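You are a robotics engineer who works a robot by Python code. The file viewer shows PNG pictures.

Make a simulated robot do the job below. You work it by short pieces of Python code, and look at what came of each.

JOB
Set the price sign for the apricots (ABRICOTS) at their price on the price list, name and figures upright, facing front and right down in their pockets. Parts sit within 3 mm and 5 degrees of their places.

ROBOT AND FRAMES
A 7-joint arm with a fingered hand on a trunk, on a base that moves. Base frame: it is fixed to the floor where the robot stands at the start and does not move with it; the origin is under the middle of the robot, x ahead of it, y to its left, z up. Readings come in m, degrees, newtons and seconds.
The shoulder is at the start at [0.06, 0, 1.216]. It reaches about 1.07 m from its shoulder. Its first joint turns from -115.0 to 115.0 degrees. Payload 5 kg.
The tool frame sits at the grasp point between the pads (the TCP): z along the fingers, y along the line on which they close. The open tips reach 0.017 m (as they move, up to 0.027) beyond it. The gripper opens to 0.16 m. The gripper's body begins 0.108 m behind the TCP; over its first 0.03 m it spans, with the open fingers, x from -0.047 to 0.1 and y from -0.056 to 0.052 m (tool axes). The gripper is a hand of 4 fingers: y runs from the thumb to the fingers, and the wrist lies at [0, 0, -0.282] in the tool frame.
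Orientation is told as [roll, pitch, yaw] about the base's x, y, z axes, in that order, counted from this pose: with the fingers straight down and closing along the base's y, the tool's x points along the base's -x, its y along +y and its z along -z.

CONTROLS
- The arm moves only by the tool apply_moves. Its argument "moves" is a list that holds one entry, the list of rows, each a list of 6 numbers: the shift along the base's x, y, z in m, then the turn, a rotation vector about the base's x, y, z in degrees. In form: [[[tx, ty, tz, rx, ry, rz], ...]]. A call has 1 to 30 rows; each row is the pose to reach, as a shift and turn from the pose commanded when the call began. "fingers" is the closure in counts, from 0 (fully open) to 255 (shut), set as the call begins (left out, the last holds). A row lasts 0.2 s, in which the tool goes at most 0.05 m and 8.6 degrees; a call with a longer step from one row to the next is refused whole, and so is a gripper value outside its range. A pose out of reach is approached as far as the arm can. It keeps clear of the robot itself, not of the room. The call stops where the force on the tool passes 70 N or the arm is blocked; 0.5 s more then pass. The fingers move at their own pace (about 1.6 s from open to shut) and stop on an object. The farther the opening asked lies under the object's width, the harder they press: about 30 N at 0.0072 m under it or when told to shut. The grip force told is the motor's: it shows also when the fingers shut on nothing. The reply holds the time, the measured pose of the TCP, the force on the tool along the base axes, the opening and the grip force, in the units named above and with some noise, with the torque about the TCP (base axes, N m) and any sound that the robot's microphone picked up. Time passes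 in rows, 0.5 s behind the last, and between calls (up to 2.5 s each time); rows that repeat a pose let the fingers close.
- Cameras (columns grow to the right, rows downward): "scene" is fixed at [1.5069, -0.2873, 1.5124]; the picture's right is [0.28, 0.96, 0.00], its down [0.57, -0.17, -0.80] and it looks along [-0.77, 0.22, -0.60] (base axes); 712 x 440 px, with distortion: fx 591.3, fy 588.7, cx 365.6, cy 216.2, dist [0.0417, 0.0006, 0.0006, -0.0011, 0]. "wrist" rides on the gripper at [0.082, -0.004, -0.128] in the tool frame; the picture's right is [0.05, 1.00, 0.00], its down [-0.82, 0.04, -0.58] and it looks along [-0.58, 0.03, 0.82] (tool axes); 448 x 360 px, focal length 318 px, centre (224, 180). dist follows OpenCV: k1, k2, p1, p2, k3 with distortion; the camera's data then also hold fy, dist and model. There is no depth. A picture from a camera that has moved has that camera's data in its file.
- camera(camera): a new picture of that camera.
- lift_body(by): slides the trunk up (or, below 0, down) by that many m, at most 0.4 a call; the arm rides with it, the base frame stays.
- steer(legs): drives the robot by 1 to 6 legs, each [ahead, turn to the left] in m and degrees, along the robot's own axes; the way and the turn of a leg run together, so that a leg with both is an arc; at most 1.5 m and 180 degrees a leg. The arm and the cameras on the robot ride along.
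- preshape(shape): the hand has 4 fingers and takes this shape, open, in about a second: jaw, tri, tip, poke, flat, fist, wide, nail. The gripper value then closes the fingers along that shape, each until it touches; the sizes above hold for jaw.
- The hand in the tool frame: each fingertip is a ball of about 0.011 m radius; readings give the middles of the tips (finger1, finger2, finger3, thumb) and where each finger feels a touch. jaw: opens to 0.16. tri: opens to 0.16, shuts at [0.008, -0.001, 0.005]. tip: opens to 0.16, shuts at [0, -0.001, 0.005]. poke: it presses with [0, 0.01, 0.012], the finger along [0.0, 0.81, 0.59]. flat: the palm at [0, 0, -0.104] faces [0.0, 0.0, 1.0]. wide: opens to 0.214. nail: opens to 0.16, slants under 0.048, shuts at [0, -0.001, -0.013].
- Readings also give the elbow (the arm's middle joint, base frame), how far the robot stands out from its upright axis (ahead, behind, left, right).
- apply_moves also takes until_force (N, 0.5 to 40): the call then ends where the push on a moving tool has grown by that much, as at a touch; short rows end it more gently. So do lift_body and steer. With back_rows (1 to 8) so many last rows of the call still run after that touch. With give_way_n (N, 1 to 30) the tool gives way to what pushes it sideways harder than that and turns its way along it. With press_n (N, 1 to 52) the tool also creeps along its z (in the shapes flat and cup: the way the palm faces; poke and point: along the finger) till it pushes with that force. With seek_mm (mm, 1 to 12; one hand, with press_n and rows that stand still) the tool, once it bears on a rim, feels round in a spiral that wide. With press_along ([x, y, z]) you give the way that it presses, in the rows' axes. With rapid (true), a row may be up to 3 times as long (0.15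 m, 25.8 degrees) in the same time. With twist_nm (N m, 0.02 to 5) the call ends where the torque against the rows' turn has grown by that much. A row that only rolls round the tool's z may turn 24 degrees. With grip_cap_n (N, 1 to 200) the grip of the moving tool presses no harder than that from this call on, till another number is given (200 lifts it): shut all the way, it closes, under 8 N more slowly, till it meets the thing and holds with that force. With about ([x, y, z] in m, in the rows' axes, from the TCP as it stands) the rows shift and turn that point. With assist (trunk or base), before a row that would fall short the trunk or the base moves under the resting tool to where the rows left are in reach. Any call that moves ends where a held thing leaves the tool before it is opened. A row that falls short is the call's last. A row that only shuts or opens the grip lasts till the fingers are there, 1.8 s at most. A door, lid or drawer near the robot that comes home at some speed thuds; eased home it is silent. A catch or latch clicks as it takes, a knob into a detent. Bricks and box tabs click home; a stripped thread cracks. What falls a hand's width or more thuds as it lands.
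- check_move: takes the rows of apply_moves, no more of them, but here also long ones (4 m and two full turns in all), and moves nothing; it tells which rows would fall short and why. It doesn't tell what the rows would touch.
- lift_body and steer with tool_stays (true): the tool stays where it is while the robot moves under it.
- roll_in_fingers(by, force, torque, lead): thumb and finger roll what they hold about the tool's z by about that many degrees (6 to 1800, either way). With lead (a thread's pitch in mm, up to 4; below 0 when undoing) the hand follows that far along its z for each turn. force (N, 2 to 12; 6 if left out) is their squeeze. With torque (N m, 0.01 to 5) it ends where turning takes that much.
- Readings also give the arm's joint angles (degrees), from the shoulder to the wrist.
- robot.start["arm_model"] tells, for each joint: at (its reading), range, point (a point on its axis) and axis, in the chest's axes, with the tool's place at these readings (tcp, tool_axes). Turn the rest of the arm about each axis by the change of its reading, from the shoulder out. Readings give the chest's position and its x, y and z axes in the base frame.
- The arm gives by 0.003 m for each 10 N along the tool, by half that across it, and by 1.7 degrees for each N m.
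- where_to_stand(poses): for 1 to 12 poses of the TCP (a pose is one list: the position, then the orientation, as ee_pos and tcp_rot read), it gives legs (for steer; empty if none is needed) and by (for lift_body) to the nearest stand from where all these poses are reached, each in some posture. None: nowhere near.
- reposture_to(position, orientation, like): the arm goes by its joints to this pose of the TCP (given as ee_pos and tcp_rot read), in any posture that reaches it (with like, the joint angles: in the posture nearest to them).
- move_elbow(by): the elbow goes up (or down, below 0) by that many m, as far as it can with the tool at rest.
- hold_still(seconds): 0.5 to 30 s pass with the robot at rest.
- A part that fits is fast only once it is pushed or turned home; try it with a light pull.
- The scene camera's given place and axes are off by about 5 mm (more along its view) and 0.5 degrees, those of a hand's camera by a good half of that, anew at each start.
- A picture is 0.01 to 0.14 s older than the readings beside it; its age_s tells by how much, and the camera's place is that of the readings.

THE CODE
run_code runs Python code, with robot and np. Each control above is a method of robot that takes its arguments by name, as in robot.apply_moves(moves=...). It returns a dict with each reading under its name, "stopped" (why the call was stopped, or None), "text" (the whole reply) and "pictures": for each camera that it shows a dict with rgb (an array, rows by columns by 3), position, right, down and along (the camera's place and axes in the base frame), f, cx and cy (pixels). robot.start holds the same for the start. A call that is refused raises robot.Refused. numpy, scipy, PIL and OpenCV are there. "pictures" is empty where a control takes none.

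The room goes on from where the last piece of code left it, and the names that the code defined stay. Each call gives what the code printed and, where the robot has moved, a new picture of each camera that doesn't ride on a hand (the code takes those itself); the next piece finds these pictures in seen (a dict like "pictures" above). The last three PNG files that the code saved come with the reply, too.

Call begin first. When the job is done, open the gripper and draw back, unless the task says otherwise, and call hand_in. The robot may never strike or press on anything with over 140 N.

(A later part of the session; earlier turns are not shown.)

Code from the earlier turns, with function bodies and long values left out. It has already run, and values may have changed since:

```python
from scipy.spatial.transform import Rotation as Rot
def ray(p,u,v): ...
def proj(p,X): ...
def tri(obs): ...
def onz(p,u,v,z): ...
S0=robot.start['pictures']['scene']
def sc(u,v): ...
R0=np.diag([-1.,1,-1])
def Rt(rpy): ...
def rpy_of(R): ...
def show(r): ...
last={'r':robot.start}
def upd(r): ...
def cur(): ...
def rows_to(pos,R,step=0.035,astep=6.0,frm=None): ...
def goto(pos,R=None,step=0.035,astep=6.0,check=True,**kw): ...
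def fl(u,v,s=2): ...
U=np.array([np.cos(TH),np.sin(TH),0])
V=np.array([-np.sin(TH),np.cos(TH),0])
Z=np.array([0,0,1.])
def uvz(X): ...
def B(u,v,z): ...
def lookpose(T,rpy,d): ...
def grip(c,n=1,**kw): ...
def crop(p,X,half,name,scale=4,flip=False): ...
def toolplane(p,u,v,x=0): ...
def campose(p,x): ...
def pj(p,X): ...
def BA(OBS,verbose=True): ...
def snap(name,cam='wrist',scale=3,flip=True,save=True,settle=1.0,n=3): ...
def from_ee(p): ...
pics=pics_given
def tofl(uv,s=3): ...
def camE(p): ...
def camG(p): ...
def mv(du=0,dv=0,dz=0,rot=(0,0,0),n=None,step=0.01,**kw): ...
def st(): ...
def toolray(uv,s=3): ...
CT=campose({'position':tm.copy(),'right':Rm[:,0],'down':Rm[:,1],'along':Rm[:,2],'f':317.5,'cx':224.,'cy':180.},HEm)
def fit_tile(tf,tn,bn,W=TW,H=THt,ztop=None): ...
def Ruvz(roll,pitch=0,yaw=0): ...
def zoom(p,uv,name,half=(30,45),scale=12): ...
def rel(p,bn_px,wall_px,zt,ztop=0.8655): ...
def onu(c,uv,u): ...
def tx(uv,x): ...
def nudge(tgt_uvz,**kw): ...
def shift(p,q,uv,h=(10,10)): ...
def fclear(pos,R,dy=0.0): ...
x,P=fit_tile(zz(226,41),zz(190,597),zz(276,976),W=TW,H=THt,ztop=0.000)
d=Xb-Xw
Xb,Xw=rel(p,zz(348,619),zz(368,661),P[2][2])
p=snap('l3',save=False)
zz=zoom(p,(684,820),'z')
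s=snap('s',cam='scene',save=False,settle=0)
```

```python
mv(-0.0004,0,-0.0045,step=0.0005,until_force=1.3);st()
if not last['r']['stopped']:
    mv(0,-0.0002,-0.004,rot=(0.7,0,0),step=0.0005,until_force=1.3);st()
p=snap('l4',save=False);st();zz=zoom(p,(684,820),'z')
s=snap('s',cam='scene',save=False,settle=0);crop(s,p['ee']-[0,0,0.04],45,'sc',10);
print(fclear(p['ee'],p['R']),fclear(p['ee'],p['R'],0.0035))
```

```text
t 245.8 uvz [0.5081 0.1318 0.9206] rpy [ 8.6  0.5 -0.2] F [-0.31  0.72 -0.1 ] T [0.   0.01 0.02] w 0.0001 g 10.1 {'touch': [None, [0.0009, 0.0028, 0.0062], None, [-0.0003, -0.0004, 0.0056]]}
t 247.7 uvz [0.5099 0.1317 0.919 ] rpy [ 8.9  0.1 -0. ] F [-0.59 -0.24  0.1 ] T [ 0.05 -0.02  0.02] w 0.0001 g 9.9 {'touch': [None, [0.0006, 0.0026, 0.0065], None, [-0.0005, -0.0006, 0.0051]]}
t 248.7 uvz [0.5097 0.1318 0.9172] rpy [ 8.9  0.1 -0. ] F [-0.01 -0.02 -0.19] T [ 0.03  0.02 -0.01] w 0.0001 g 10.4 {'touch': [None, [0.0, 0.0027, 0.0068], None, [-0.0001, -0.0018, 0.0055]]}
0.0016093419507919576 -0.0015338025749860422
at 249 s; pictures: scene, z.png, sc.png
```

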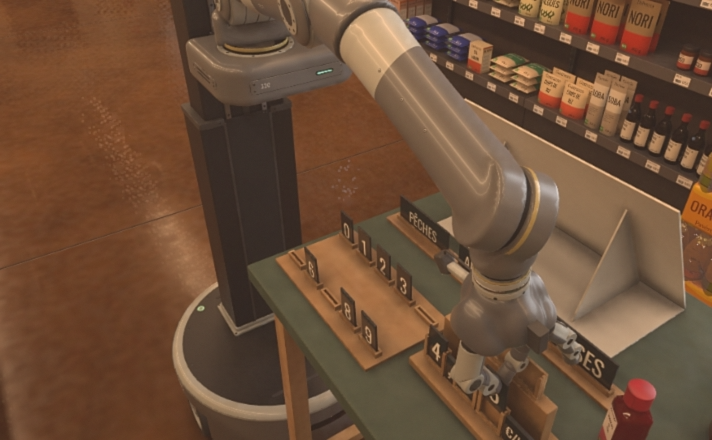

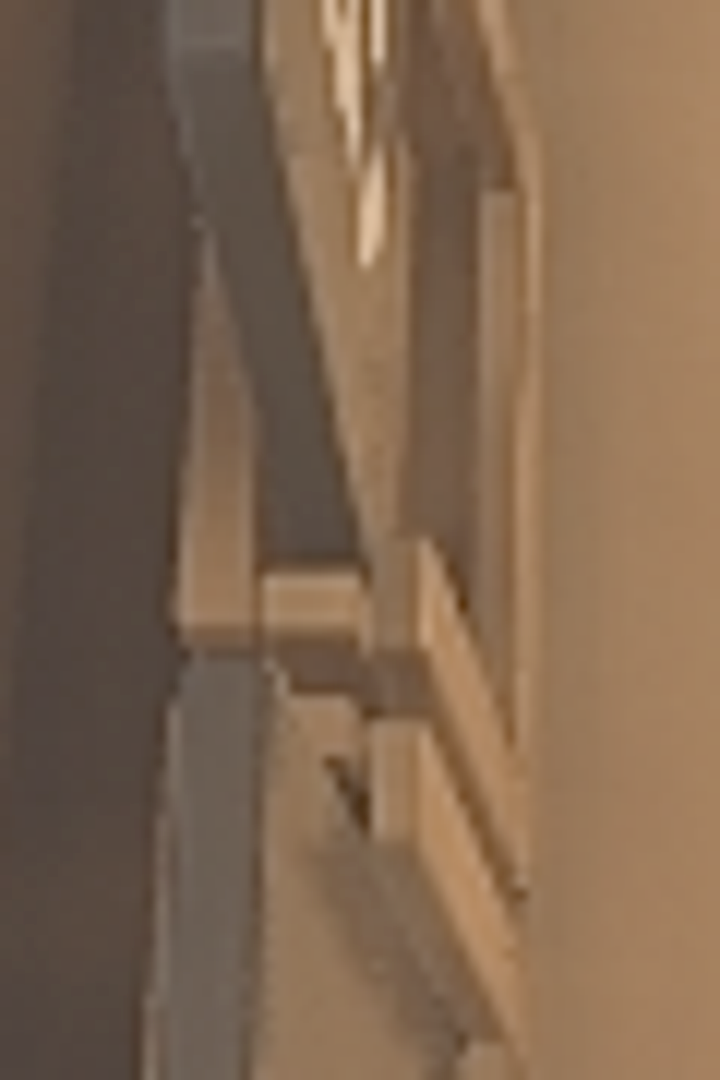

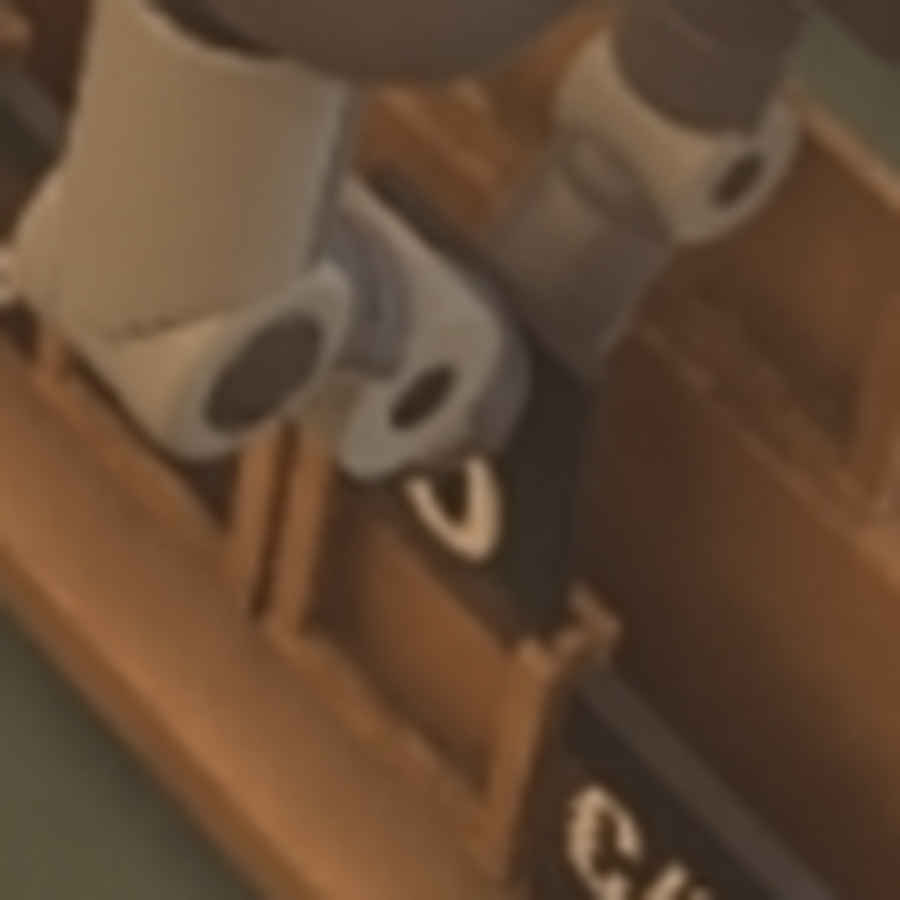

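```python
r=grip(246,5);st()
mv(0,0.0005,0.008,step=0.001);st()
mv(0,0,0.022,step=0.004)
p=snap('l5');st()
s=snap('s',cam='scene',save=False,settle=0);crop(s,B(0.47,0.138,0.87),55,'sc',9);
```

```text
t 250.5 uvz [0.5092 0.1319 0.9176] rpy [ 9.   0.1 -0. ] F [ 0.12 -0.73 -0.26] T [0.   0.   0.02] w 0.0051 g 0.1 {'touch': [None, [0.0006, 0.0437, -0.007], None, None]}
t 252.8 uvz [0.5096 0.1331 0.9265] rpy [ 8.9  0.1 -0. ] F [-0.37 -0.2   0.3 ] T [-0.03 -0.02  0.03] w 0.0044 g 0.1 {}
t 255.4 uvz [0.5101 0.1323 0.9481] rpy [ 8.9  0.1 -0. ] F [ 0.1   0.18 -0.08] T [0.   0.04 0.  ] w 0.0045 g 0.2 {}
at 255 s; pictures: scene, l5.png, sc.png
```

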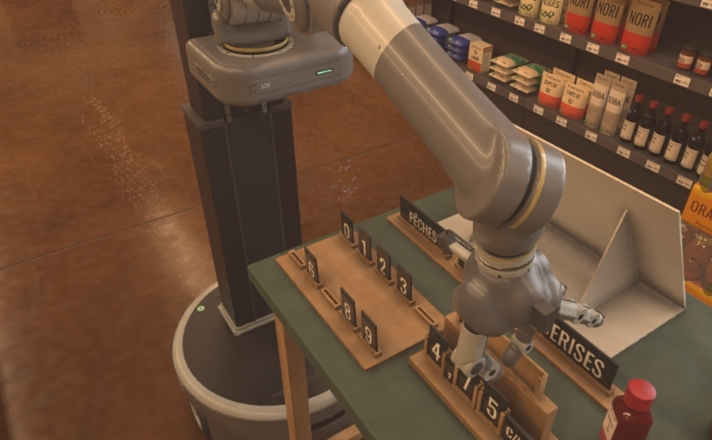

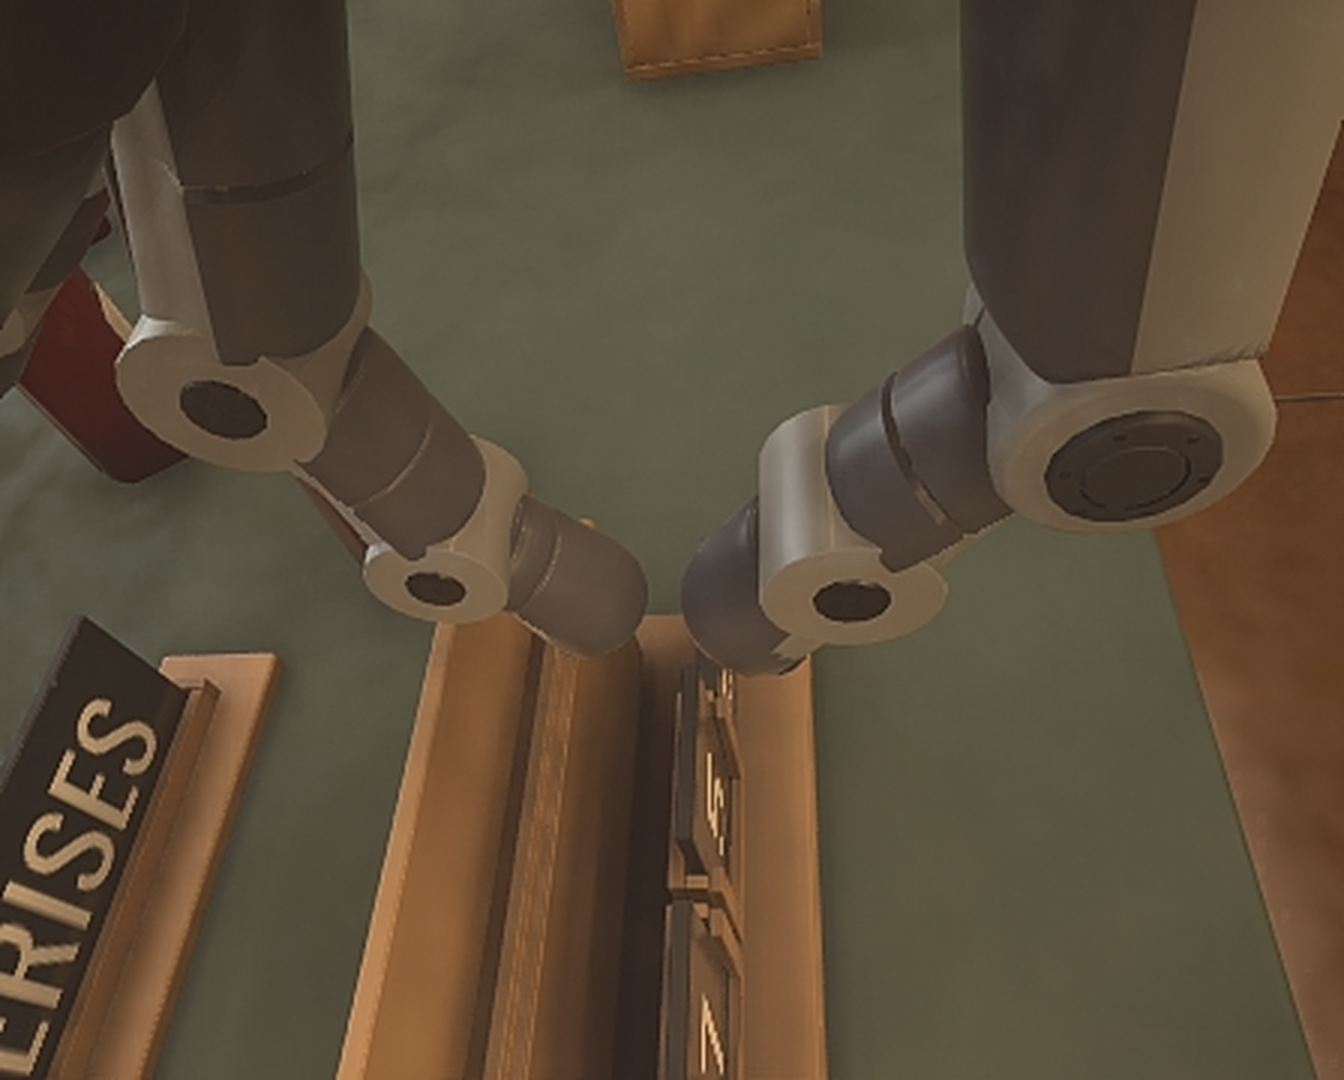

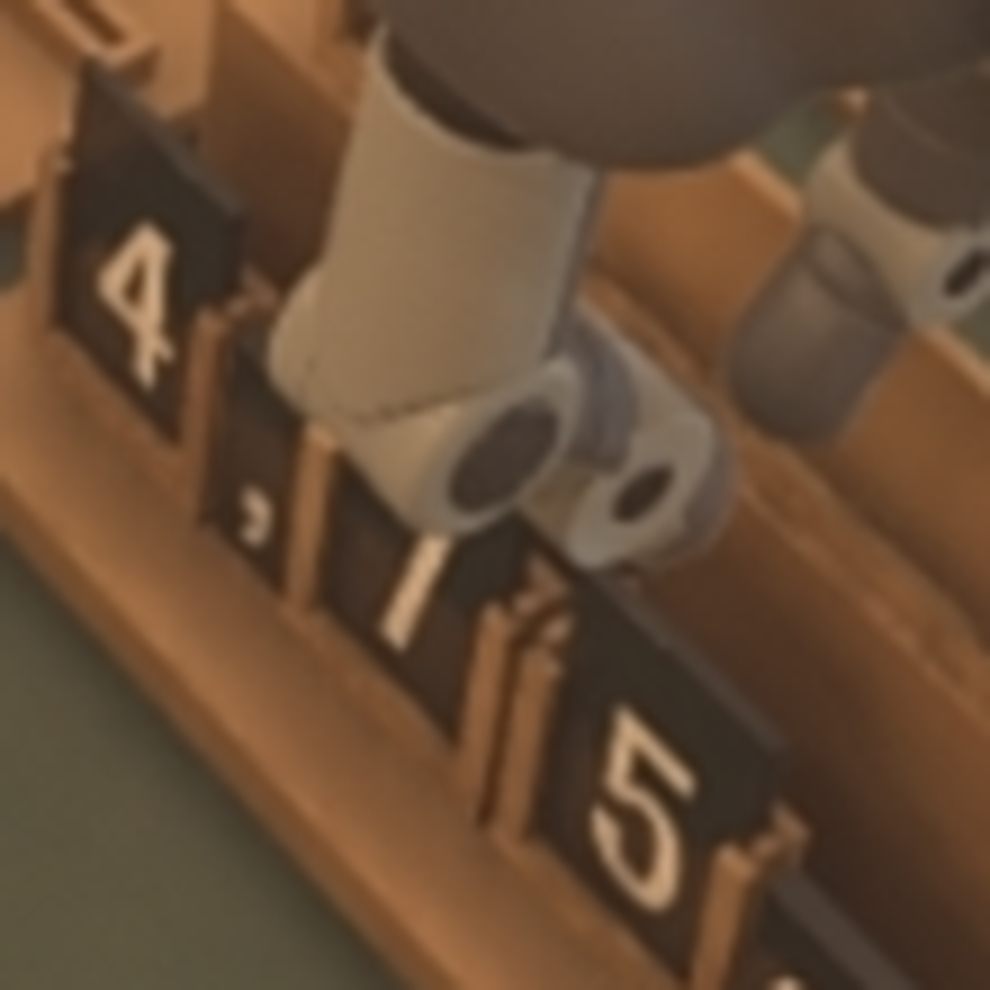

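```python
for a,b in [((465,98),(890,563)),((680,207),(703,118))]:
    X,e=tri([(S0,*a),(pics['a1'],*fl(*b,2))]);print('board top',uvz(X),e)
mv(0,0,0.03,step=0.008)
r=goto(B(0.33,0.16,1.0),Ruvz(4.5),step=0.018,astep=2)
r=upd(robot.preshape(shape='jaw'))
r=grip(215,2)
r=goto(B(0.303,0.313,0.96),Ruvz(4.5),step=0.015)
p=snap('m0');st();show(last['r']);print(p['tips'])
```

```text
board top [0.097  0.411  1.0539] [0.0002, 0.0002]
board top [0.4947 0.4532 1.0366] [0.0022, 0.0022]
t 267.3 uvz [0.3026 0.3151 0.9595] rpy [4.5 0.  0.3] F [-0.09 -0.06  0.08] T [0.02 0.   0.01] w 0.0248 g 0.0 {}
{'clock': 267.3, 'stopped': None, 'ee_pos': [0.8446, 0.1201, 0.9595], 'tcp_rot': [4.5, 0.0, 16.8], 'force': [0.6, -0.6, -0.1], 'ft_torque': [0.02, 0.01, 0.01], 'width': 0.0248, 'gripper_force': 0.0, 'joint angles': [-4.6, 37.8, 11.5, 99.1, -17.0, 49.6, -87.0]}
[[ 0.0303  0.0219  0.0063]
 [ 0.      0.0229  0.0068]
 [-0.0304  0.0237  0.0053]
 [ 0.0006 -0.0249  0.0043]]
at 267 s; pictures: scene, m0.png
```

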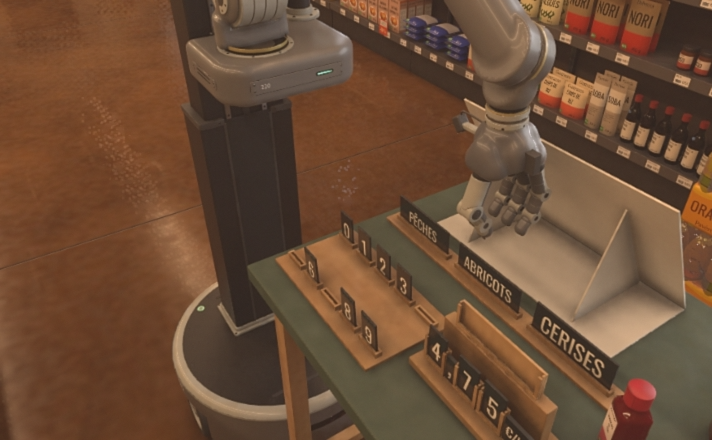

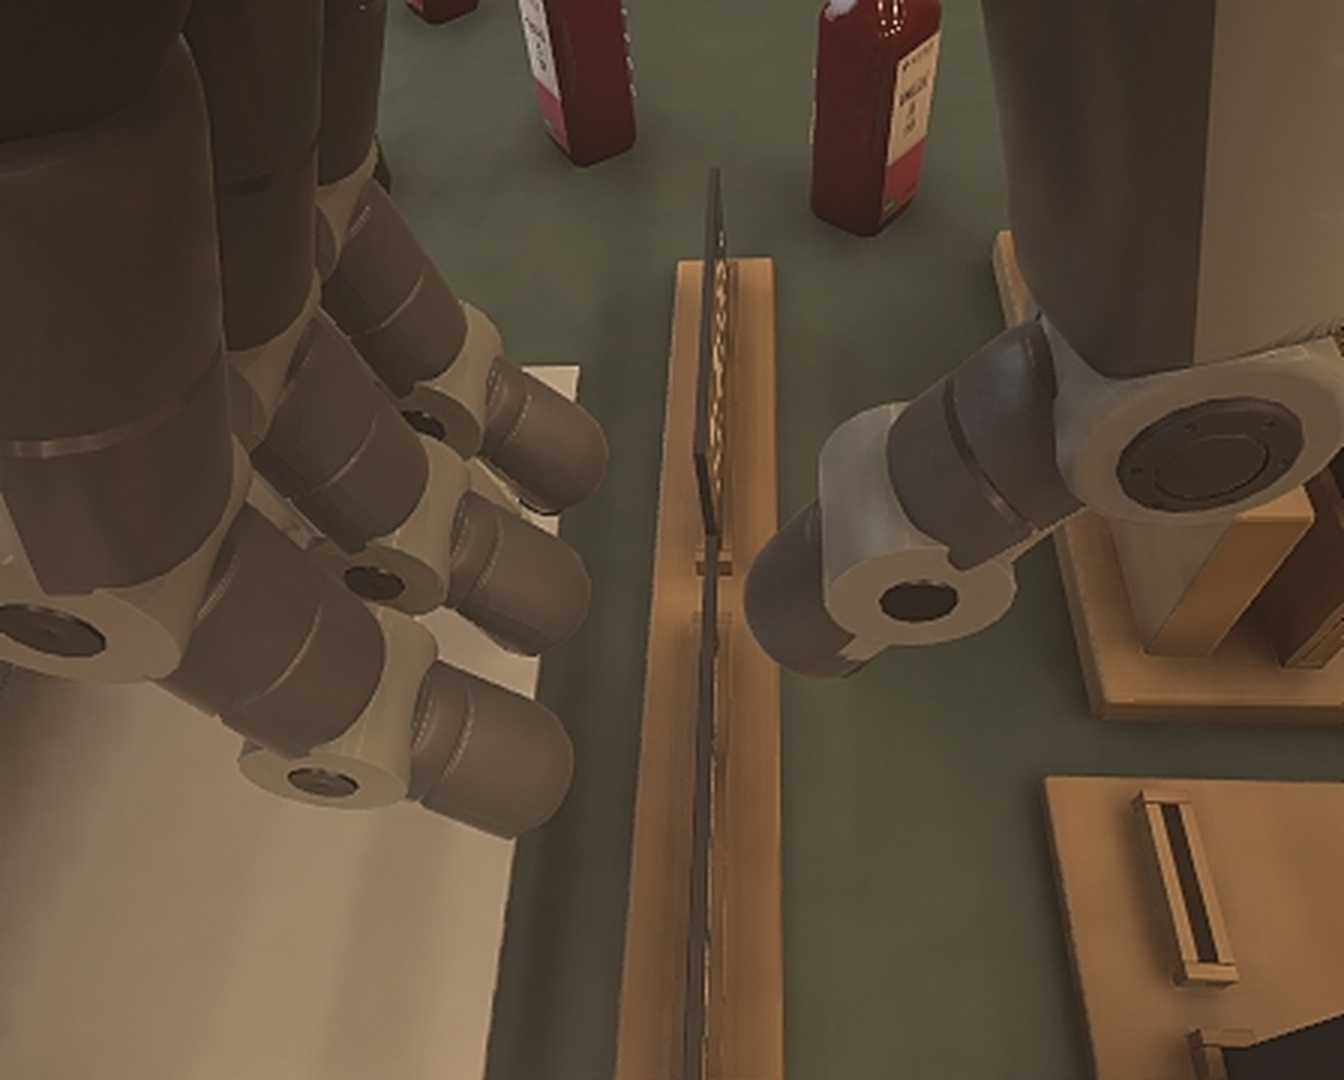

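```python
c=camE(p)
a=uvz(onz(c,*fl(712,535,3),0.868));b=uvz(onz(c,*fl(693,1070,3),0.868));print(a,b,np.degrees(np.arctan2(a[1]-b[1],a[0]-b[0])))
r=goto(B(0.283,(a[1]+b[1])/2,0.89),Ruvz(4.0),step=0.006,until_force=3)
p=snap('m1');st()
```

```text
[0.3789 0.3144 0.868 ] [0.2447 0.3138 0.868 ] 0.255480982772447
t 271.5 uvz [0.2827 0.3135 0.8884] rpy [ 4.1  0.3 -0.4] F [ 0.07 -0.14  0.11] T [-0.01  0.02 -0.02] w 0.0248 g 0.0 {}
at 271 s; pictures: scene, m1.png
```

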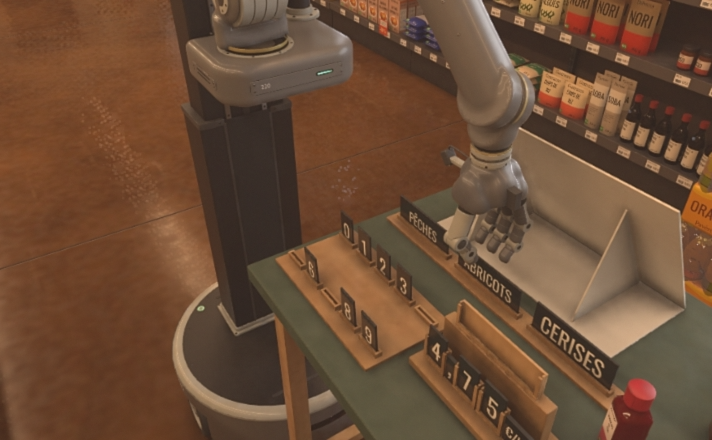

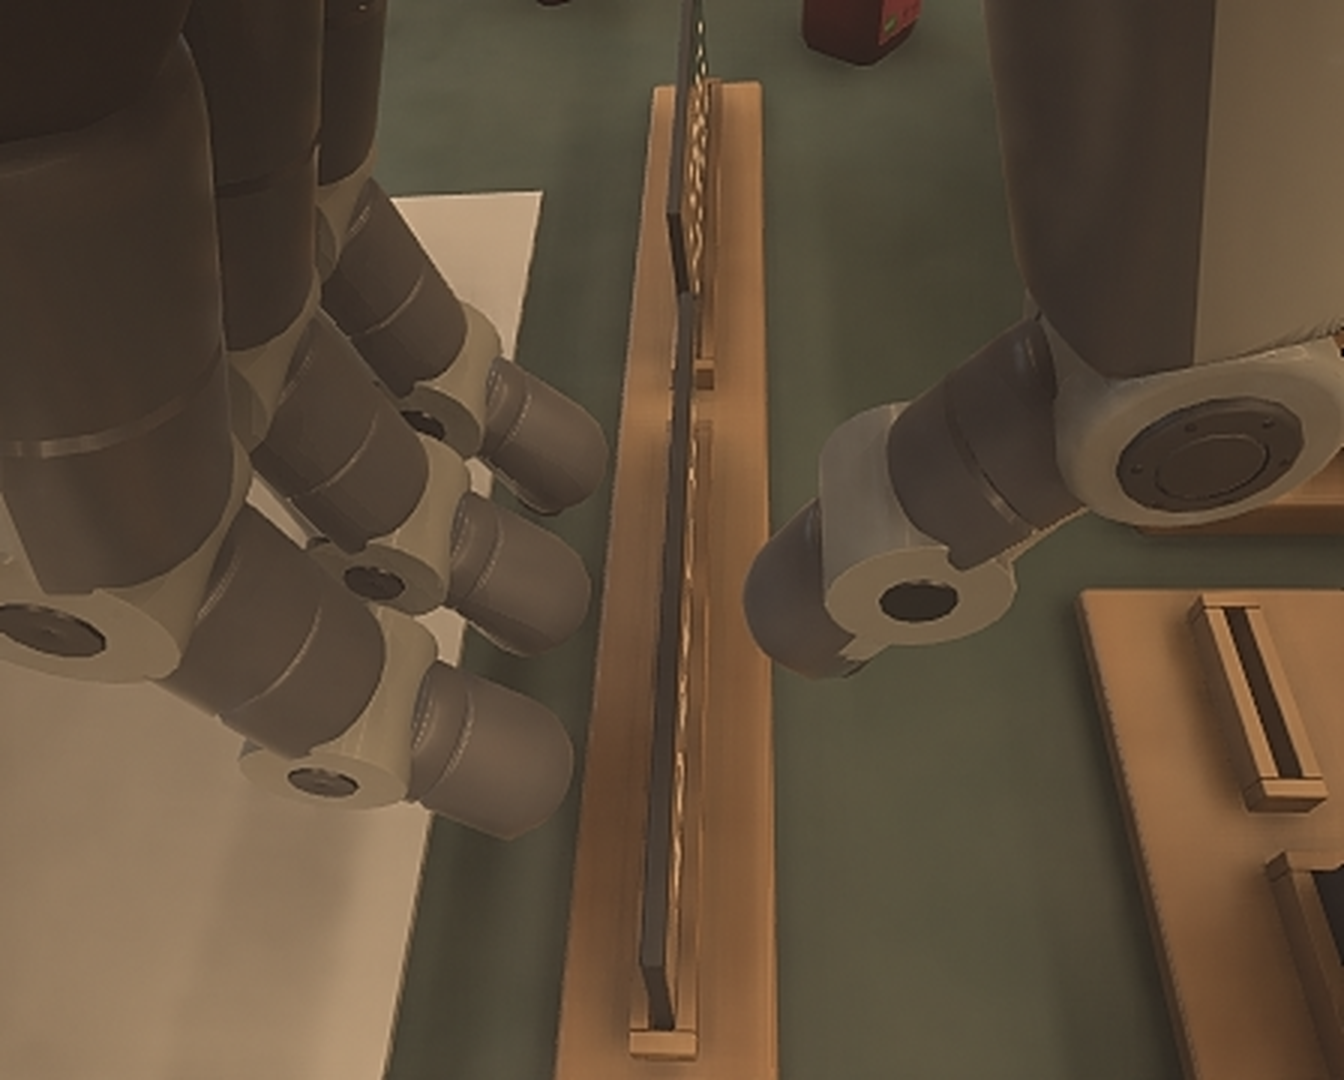

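```python
c=camE(p)
for z in(0.866,0.868,0.870):
    a=uvz(onz(c,*fl(686,293,3),z));b=uvz(onz(c,*fl(653,965,3),z));print(a,b,a[0]-b[0],np.degrees(np.arctan2(a[1]-b[1],a[0]-b[0])))
a=uvz(onz(c,*fl(686,293,3),0.868));b=uvz(onz(c,*fl(653,965,3),0.868))
vv=b[1]+(a[1]-b[1])*0.36
mv(0,(vv-uvz(p['ee'])[1])*0.6,-0.011,rot=(0,-0.2,0.4),n=5)
upd(robot.hold_still(seconds=0.6));st()
mv(0,0,0.8668-cur()[0][2],step=0.002,until_force=2)
p=snap('m2');st()
```

```text
[0.3803 0.3152 0.866 ] [0.2306 0.3147 0.866 ] 0.14967139825458003 0.21274616573589192
[0.3779 0.315  0.868 ] [0.2302 0.3145 0.868 ] 0.14770281780271025 0.21274616573589286
[0.3756 0.3148 0.87  ] [0.2298 0.3143 0.87  ] 0.14573423735084043 0.2127461657358939
t 273.5 uvz [0.2833 0.3159 0.876 ] rpy [ 3.7 -0.1  0.3] F [-0.47 -0.15 -0.07] T [-0.02 -0.03 -0.03] w 0.0248 g 0.1 {}
t 275.8 uvz [0.2829 0.3161 0.8704] rpy [ 3.7 -0.1  0.3] F [ 0.08 -0.14 -0.09] T [ 0.   -0.02 -0.01] w 0.0248 g 0.1 {}
at 276 s; pictures: scene, m2.png
```

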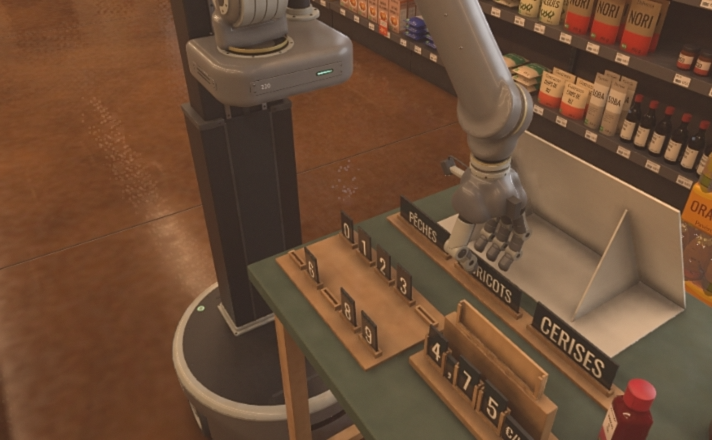

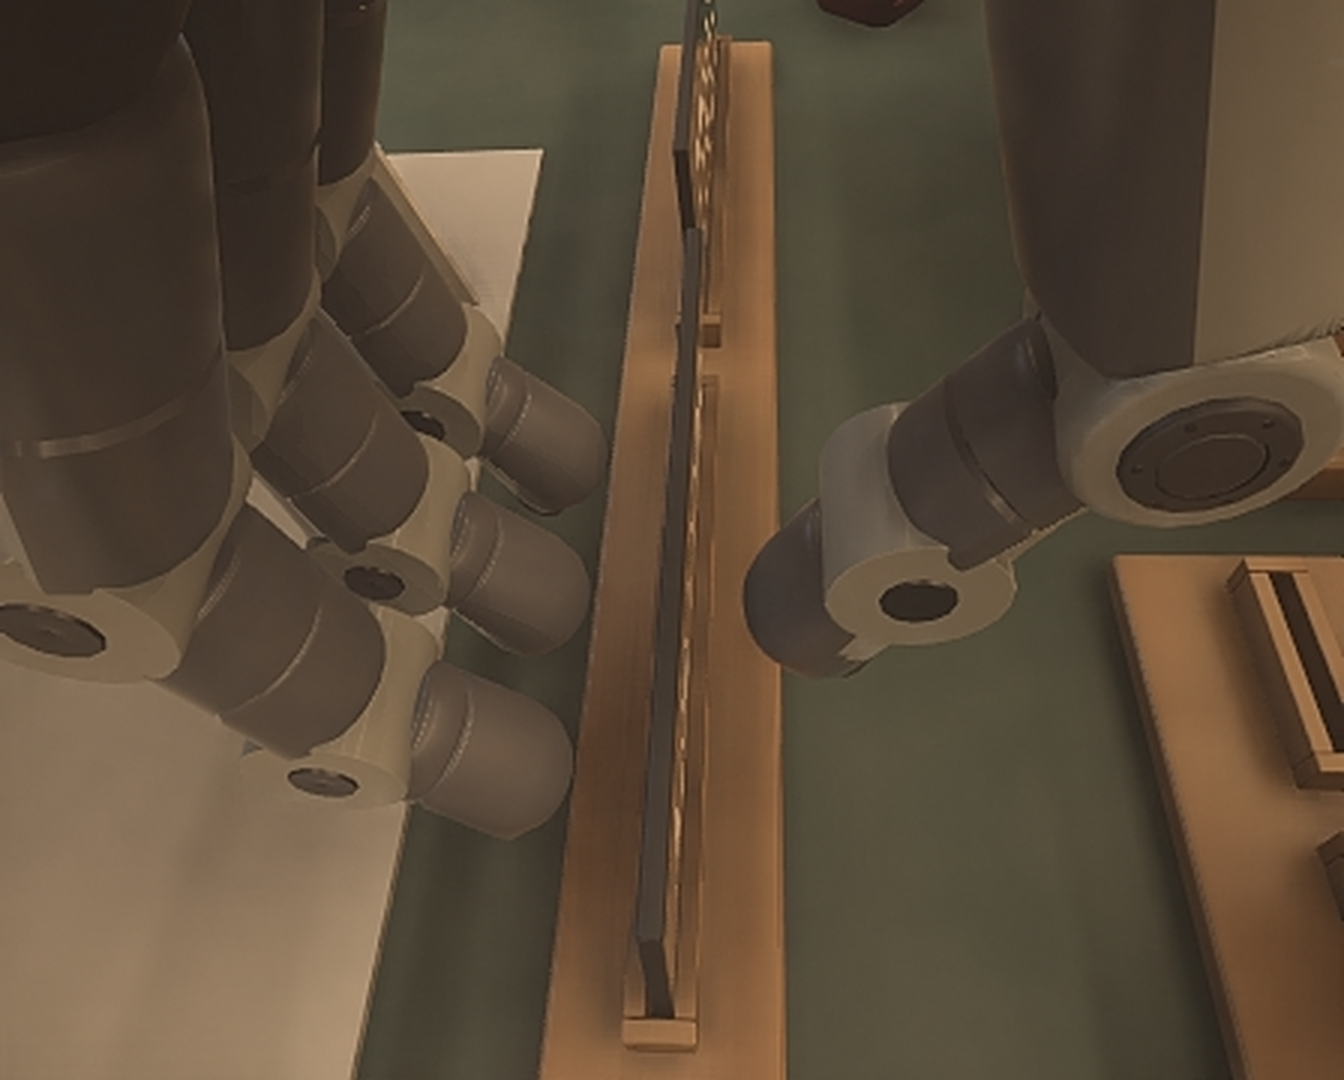

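```python
def platez(p,far,near,L=0.148):
    c=camE(p);from scipy.optimize import brentq
    z=brentq(lambda z:np.linalg.norm(onz(c,*fl(*far,3),z)-onz(c,*fl(*near,3),z))-L,0.8,p['ee'][2]+0.05)
    print('top z',z,'below TCP',p['ee'][2]-z,uvz(onz(c,*fl(*far,3),z)),uvz(onz(c,*fl(*near,3),z)))
platez(p,(693,229),(651,939))
mv(0,-0.0003,-0.003,step=0.001,until_force=2)
p=snap('m3');st()
```

```text
top z 0.868757177847092 below TCP 0.0016428221529078968 [0.3779 0.3161 0.8688] [0.2299 0.3149 0.8688]
t 277.9 uvz [0.2834 0.3146 0.8663] rpy [ 3.7 -0.1  0.3] F [ 0.11 -0.08 -0.14] T [ 0.   -0.03  0.  ] w 0.0248 g 0.0 {}
at 278 s; pictures: scene, m3.png
```

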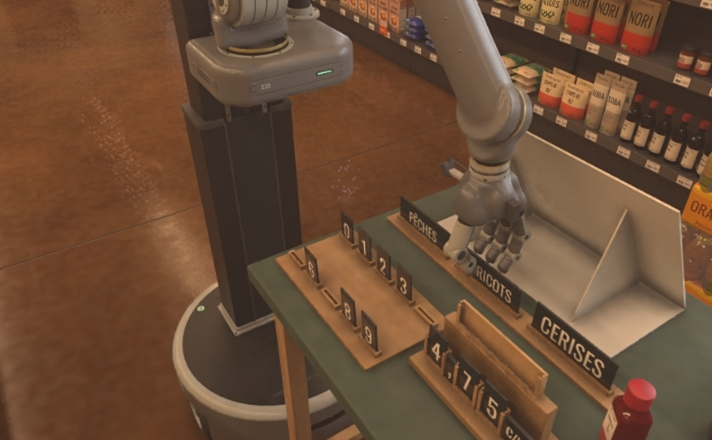

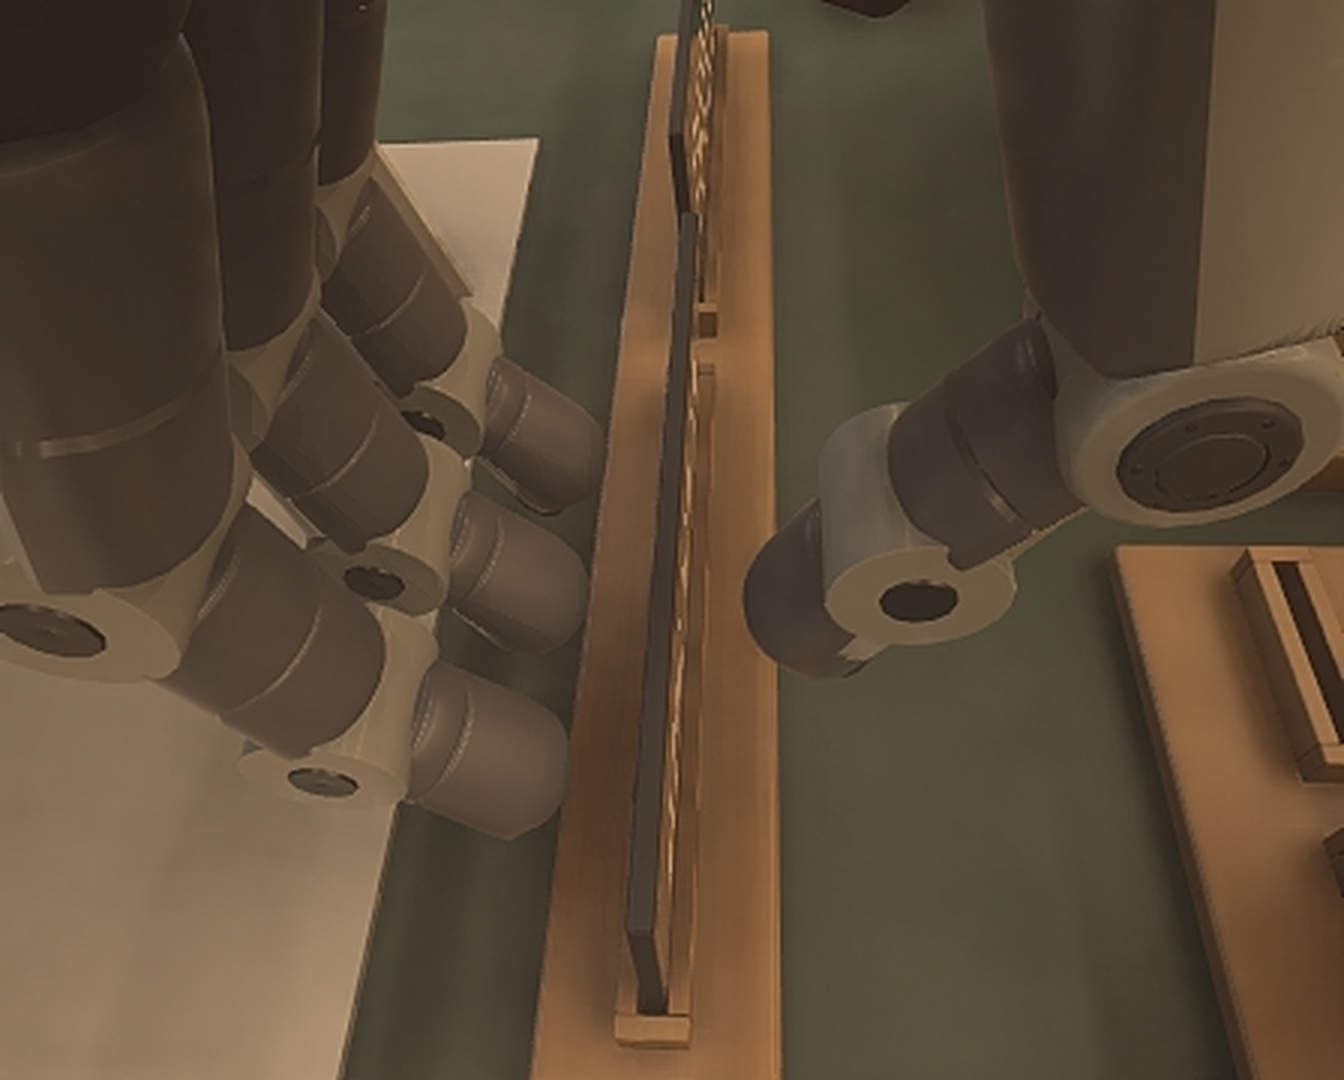

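```python
platez(p,(688,213),(639,930))
r=grip(238,3,grip_cap_n=6);st()
r=grip(255,5,grip_cap_n=6);st()
r=grip(255,3,grip_cap_n=14)
p=snap('m4');st();print(last['r']['fingertips'])
```

```text
top z 0.8687095572279669 below TCP -0.0024095572279669852 [0.3785 0.3155 0.8687] [0.2305 0.3146 0.8687]
t 279.5 uvz [0.2834 0.3146 0.8663] rpy [ 3.7 -0.1  0.3] F [ 0.07 -0.12  0.16] T [0.03 0.01 0.02] w 0.0111 g 0.2 {}
t 281.1 uvz [0.2834 0.3146 0.8663] rpy [ 3.7 -0.1  0.3] F [-0.02  0.05  0.15] T [ 0.01 -0.02  0.01] w 0.0003 g 5.9 {'touch': [[0.0297, 0.003, 0.0055], [0.0, 0.0023, 0.0063], [-0.0297, 0.0013, 0.006], [-0.0002, -0.0016, 0.0035]]}
t 282.8 uvz [0.2833 0.3147 0.8663] rpy [ 3.7 -0.1  0.3] F [0.14 0.4  0.06] T [-0.   -0.01  0.  ] w 0.0007 g 13.7 {'touch': [[0.0298, 0.0019, 0.0063], [0.0, 0.0025, 0.006], [-0.031, 0.0015, 0.0061], [0.0014, -0.0022, 0.0042]]}
[[0.0305, 0.0097, 0.0064], [-0.0002, 0.0104, 0.0051], [-0.0304, 0.0098, 0.0061], [0.0003, -0.0123, 0.0033]]
at 283 s; pictures: scene, m4.png
```

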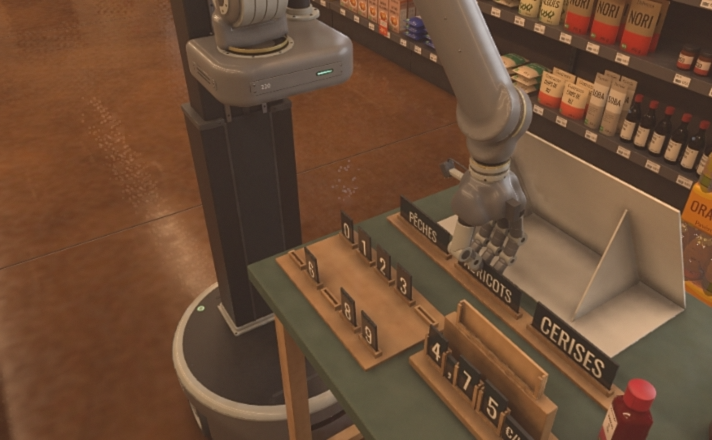

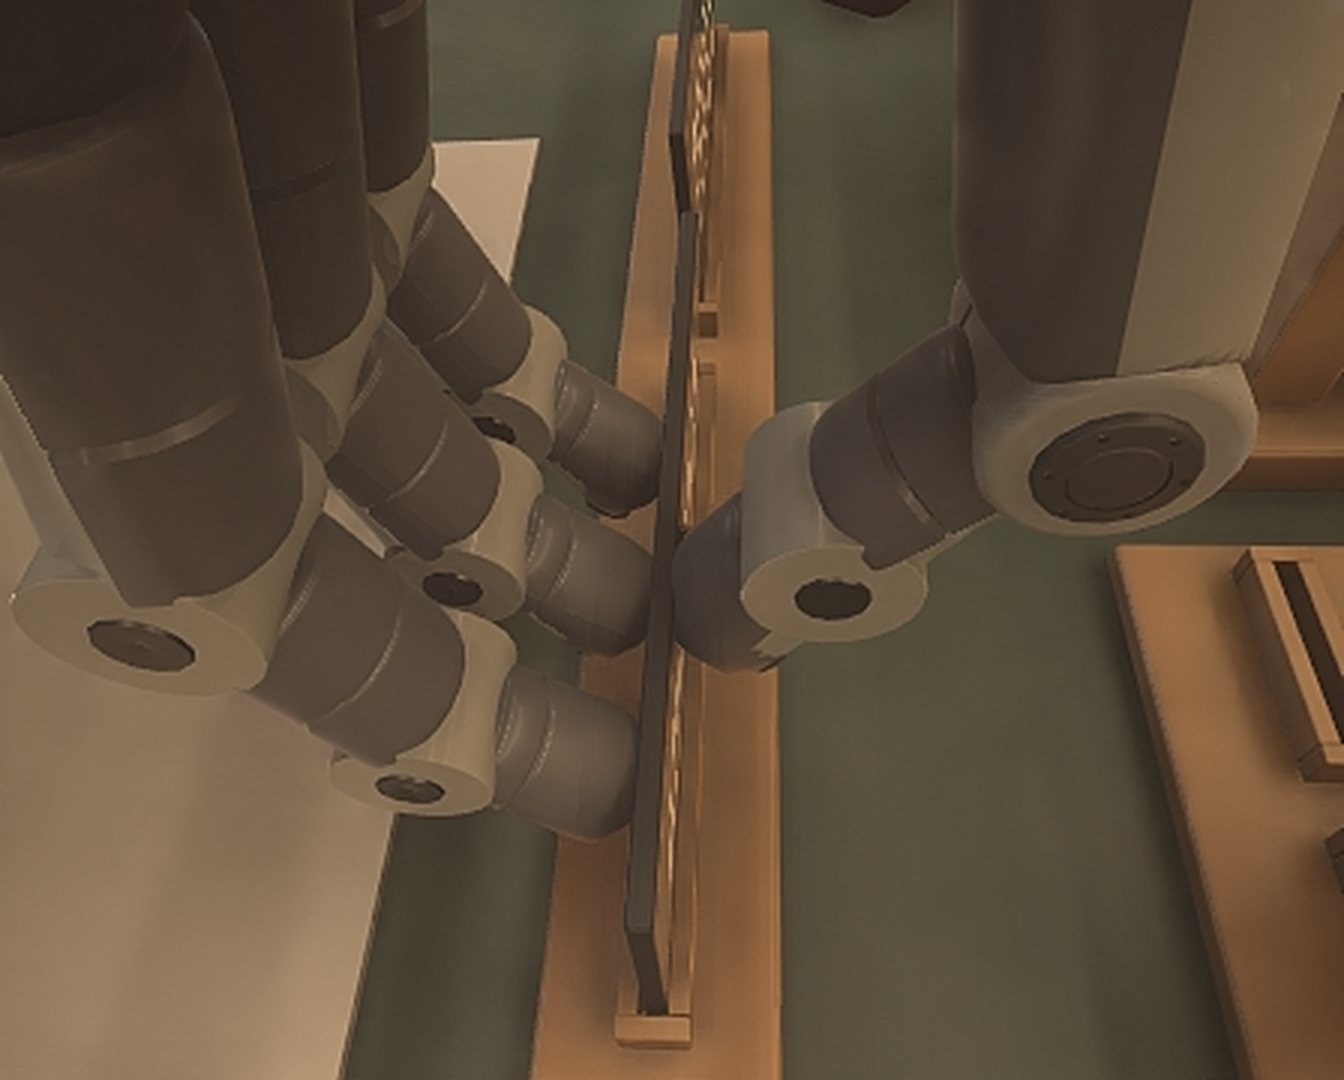

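```python
mv(0,0,0.015,step=0.002);st()
mv(0,-0.005,0.04,step=0.008)
mv(0,-0.06,0.09,step=0.012)
p=snap('m5');st()
s=snap('s',cam='scene',save=False,settle=0);crop(s,p['ee']-[0,0,0.03],60,'sc',8);
```

```text
t 284.7 uvz [0.282  0.313  0.8817] rpy [ 3.7 -0.1  0.3] F [-0.3  -1.37 -0.4 ] T [0.01 0.01 0.  ] w 0.0007 g 13.8 {'touch': [[0.03, 0.0017, 0.006], [0.0004, 0.0021, 0.0052], [-0.0305, 0.0021, 0.0054], [-0.0003, -0.0017, 0.0047]]}
t 289.7 uvz [0.2838 0.248  1.0107] rpy [ 3.7 -0.1  0.3] F [ 0.07  0.08 -0.31] T [0.02 0.02 0.01] w 0.0007 g 14.2 {'touch': [[0.0304, 0.0026, 0.0059], [0.0005, 0.0014, 0.0049], [-0.0296, 0.0013, 0.0061], [0.0, -0.0019, 0.004]]}
at 290 s; pictures: scene, m5.png, sc.png
```

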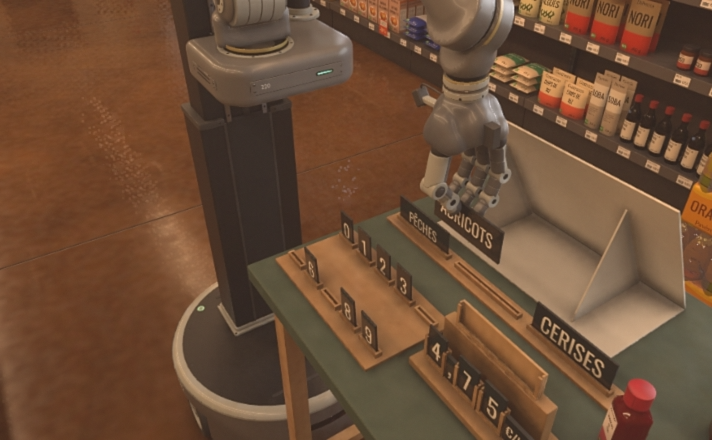

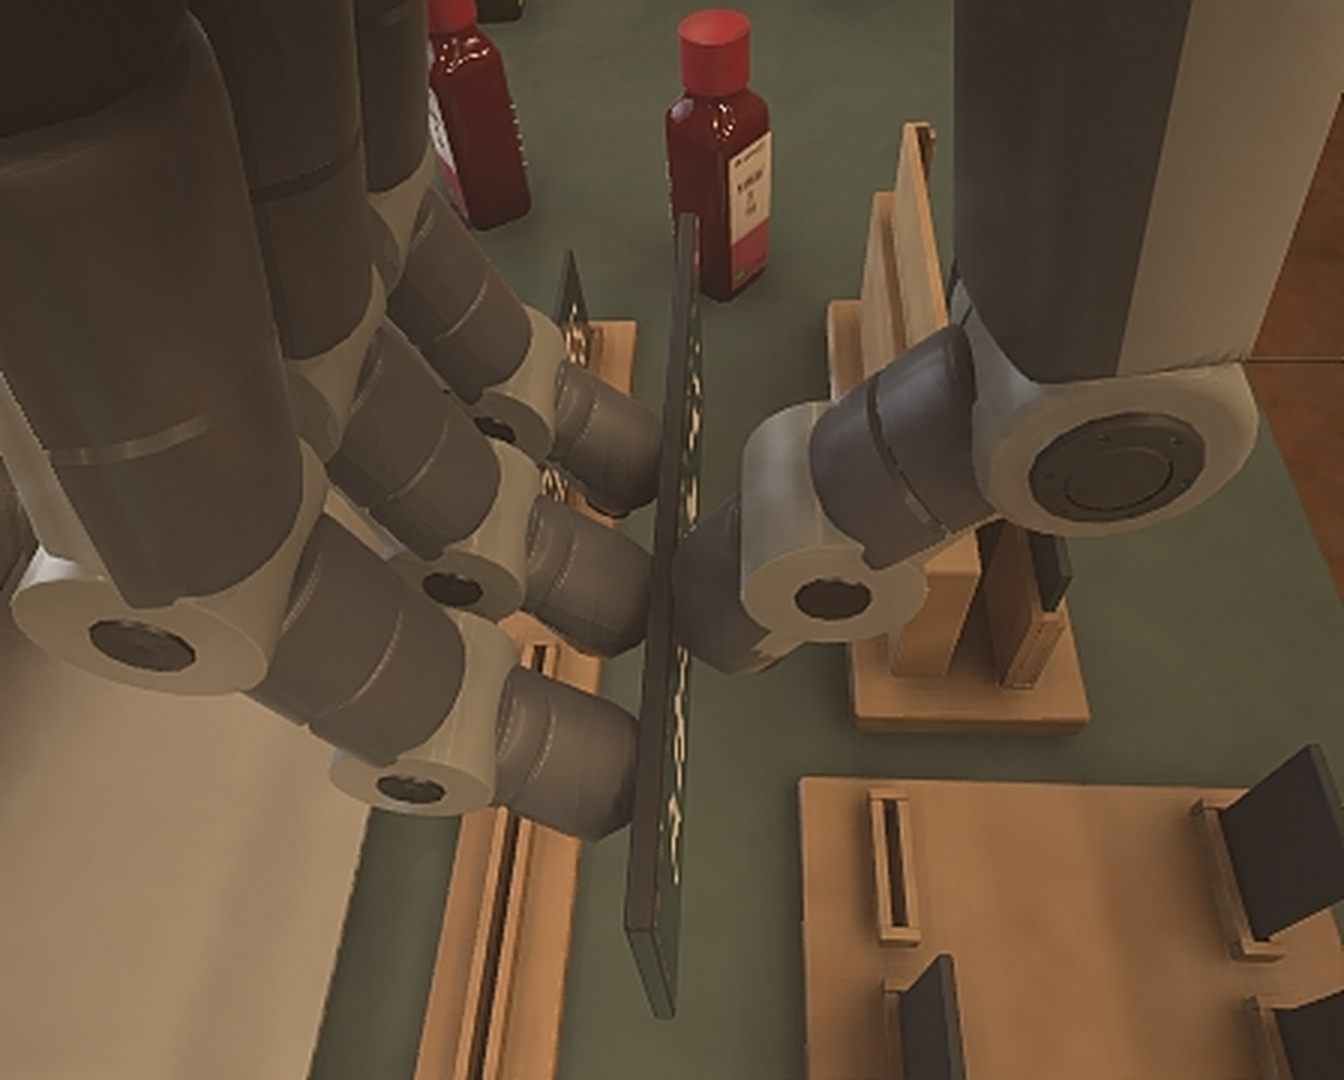

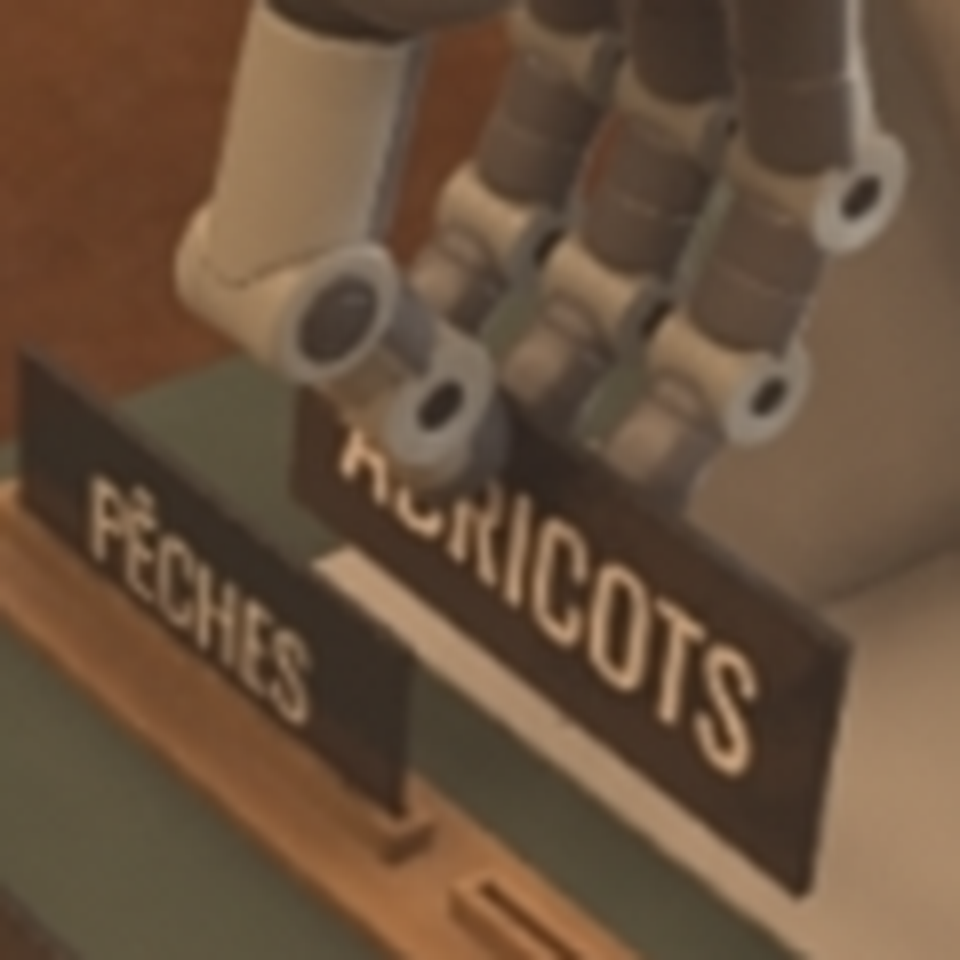

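```python
NW,NH=0.148,0.0615
x,P=fit_tile((688,214),(638,930),(665,1017),W=NW,H=NH,ztop=-0.0024)
bt=(P[2]+P[3])/2;print(P,bt)
print('far foot px',tofl(pj(CT,P[3])[0]))
Rtile=Rot.from_rotvec(x[3:]).as_matrix()
R=Ruvz(0.5)@Rtile.T
print(Rot.from_matrix(np.stack([U,V,Z])@R@R0.T).as_euler('xyz',degrees=True))
tgt=B(0.4703,0.1709,0.946)-R@bt;print(uvz(tgt))
r=goto(np.r_[tgt[:2],1.02],R,step=0.012,astep=2)
upd(robot.hold_still(seconds=0.8));st()
mv(0,0,tgt[2]-cur()[0][2],step=0.002,until_force=2)
p=snap('n0');st()
```

```text
tile top centre [-0.021   0.0006 -0.0025] rot [2.8096 0.3648 0.0017] res [-0.  -0.   0.  -0.  -0.   0.1 -0.1  0.3]
[[-0.095   0.0005 -0.002 ]
 [ 0.053   0.0006 -0.003 ]
 [ 0.0534 -0.0024  0.0584]
 [-0.0946 -0.0025  0.0594]] [-0.0206 -0.0025  0.0589]
far foot px (np.float64(696.2239947421183), np.float64(410.53207919717204))
[ 3.3096 -0.3646 -0.0104]
[0.4493 0.17   1.0048]
t 294.1 uvz [0.4473 0.171  1.0187] rpy [ 3.6 -0.5  0.1] F [ 0.06 -0.21 -0.3 ] T [-0.   -0.01 -0.01] w 0.0006 g 13.8 {'touch': [[0.0302, 0.0018, 0.0072], [-0.0001, 0.0024, 0.0054], [-0.0292, 0.0021, 0.0051], [-0.0006, -0.0013, 0.0037]]}
t 296.9 uvz [0.4476 0.1701 1.0068] rpy [ 3.6 -0.5  0.1] F [-0.17 -0.04 -0.54] T [ 0.02  0.03 -0.04] w 0.0006 g 14.0 {'touch': [[0.0304, 0.0017, 0.006], [0.0003, 0.0022, 0.0047], [-0.0301, 0.0022, 0.0058], [0.0005, -0.0017, 0.0043]]}
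at 297 s; pictures: scene, n0.png
```

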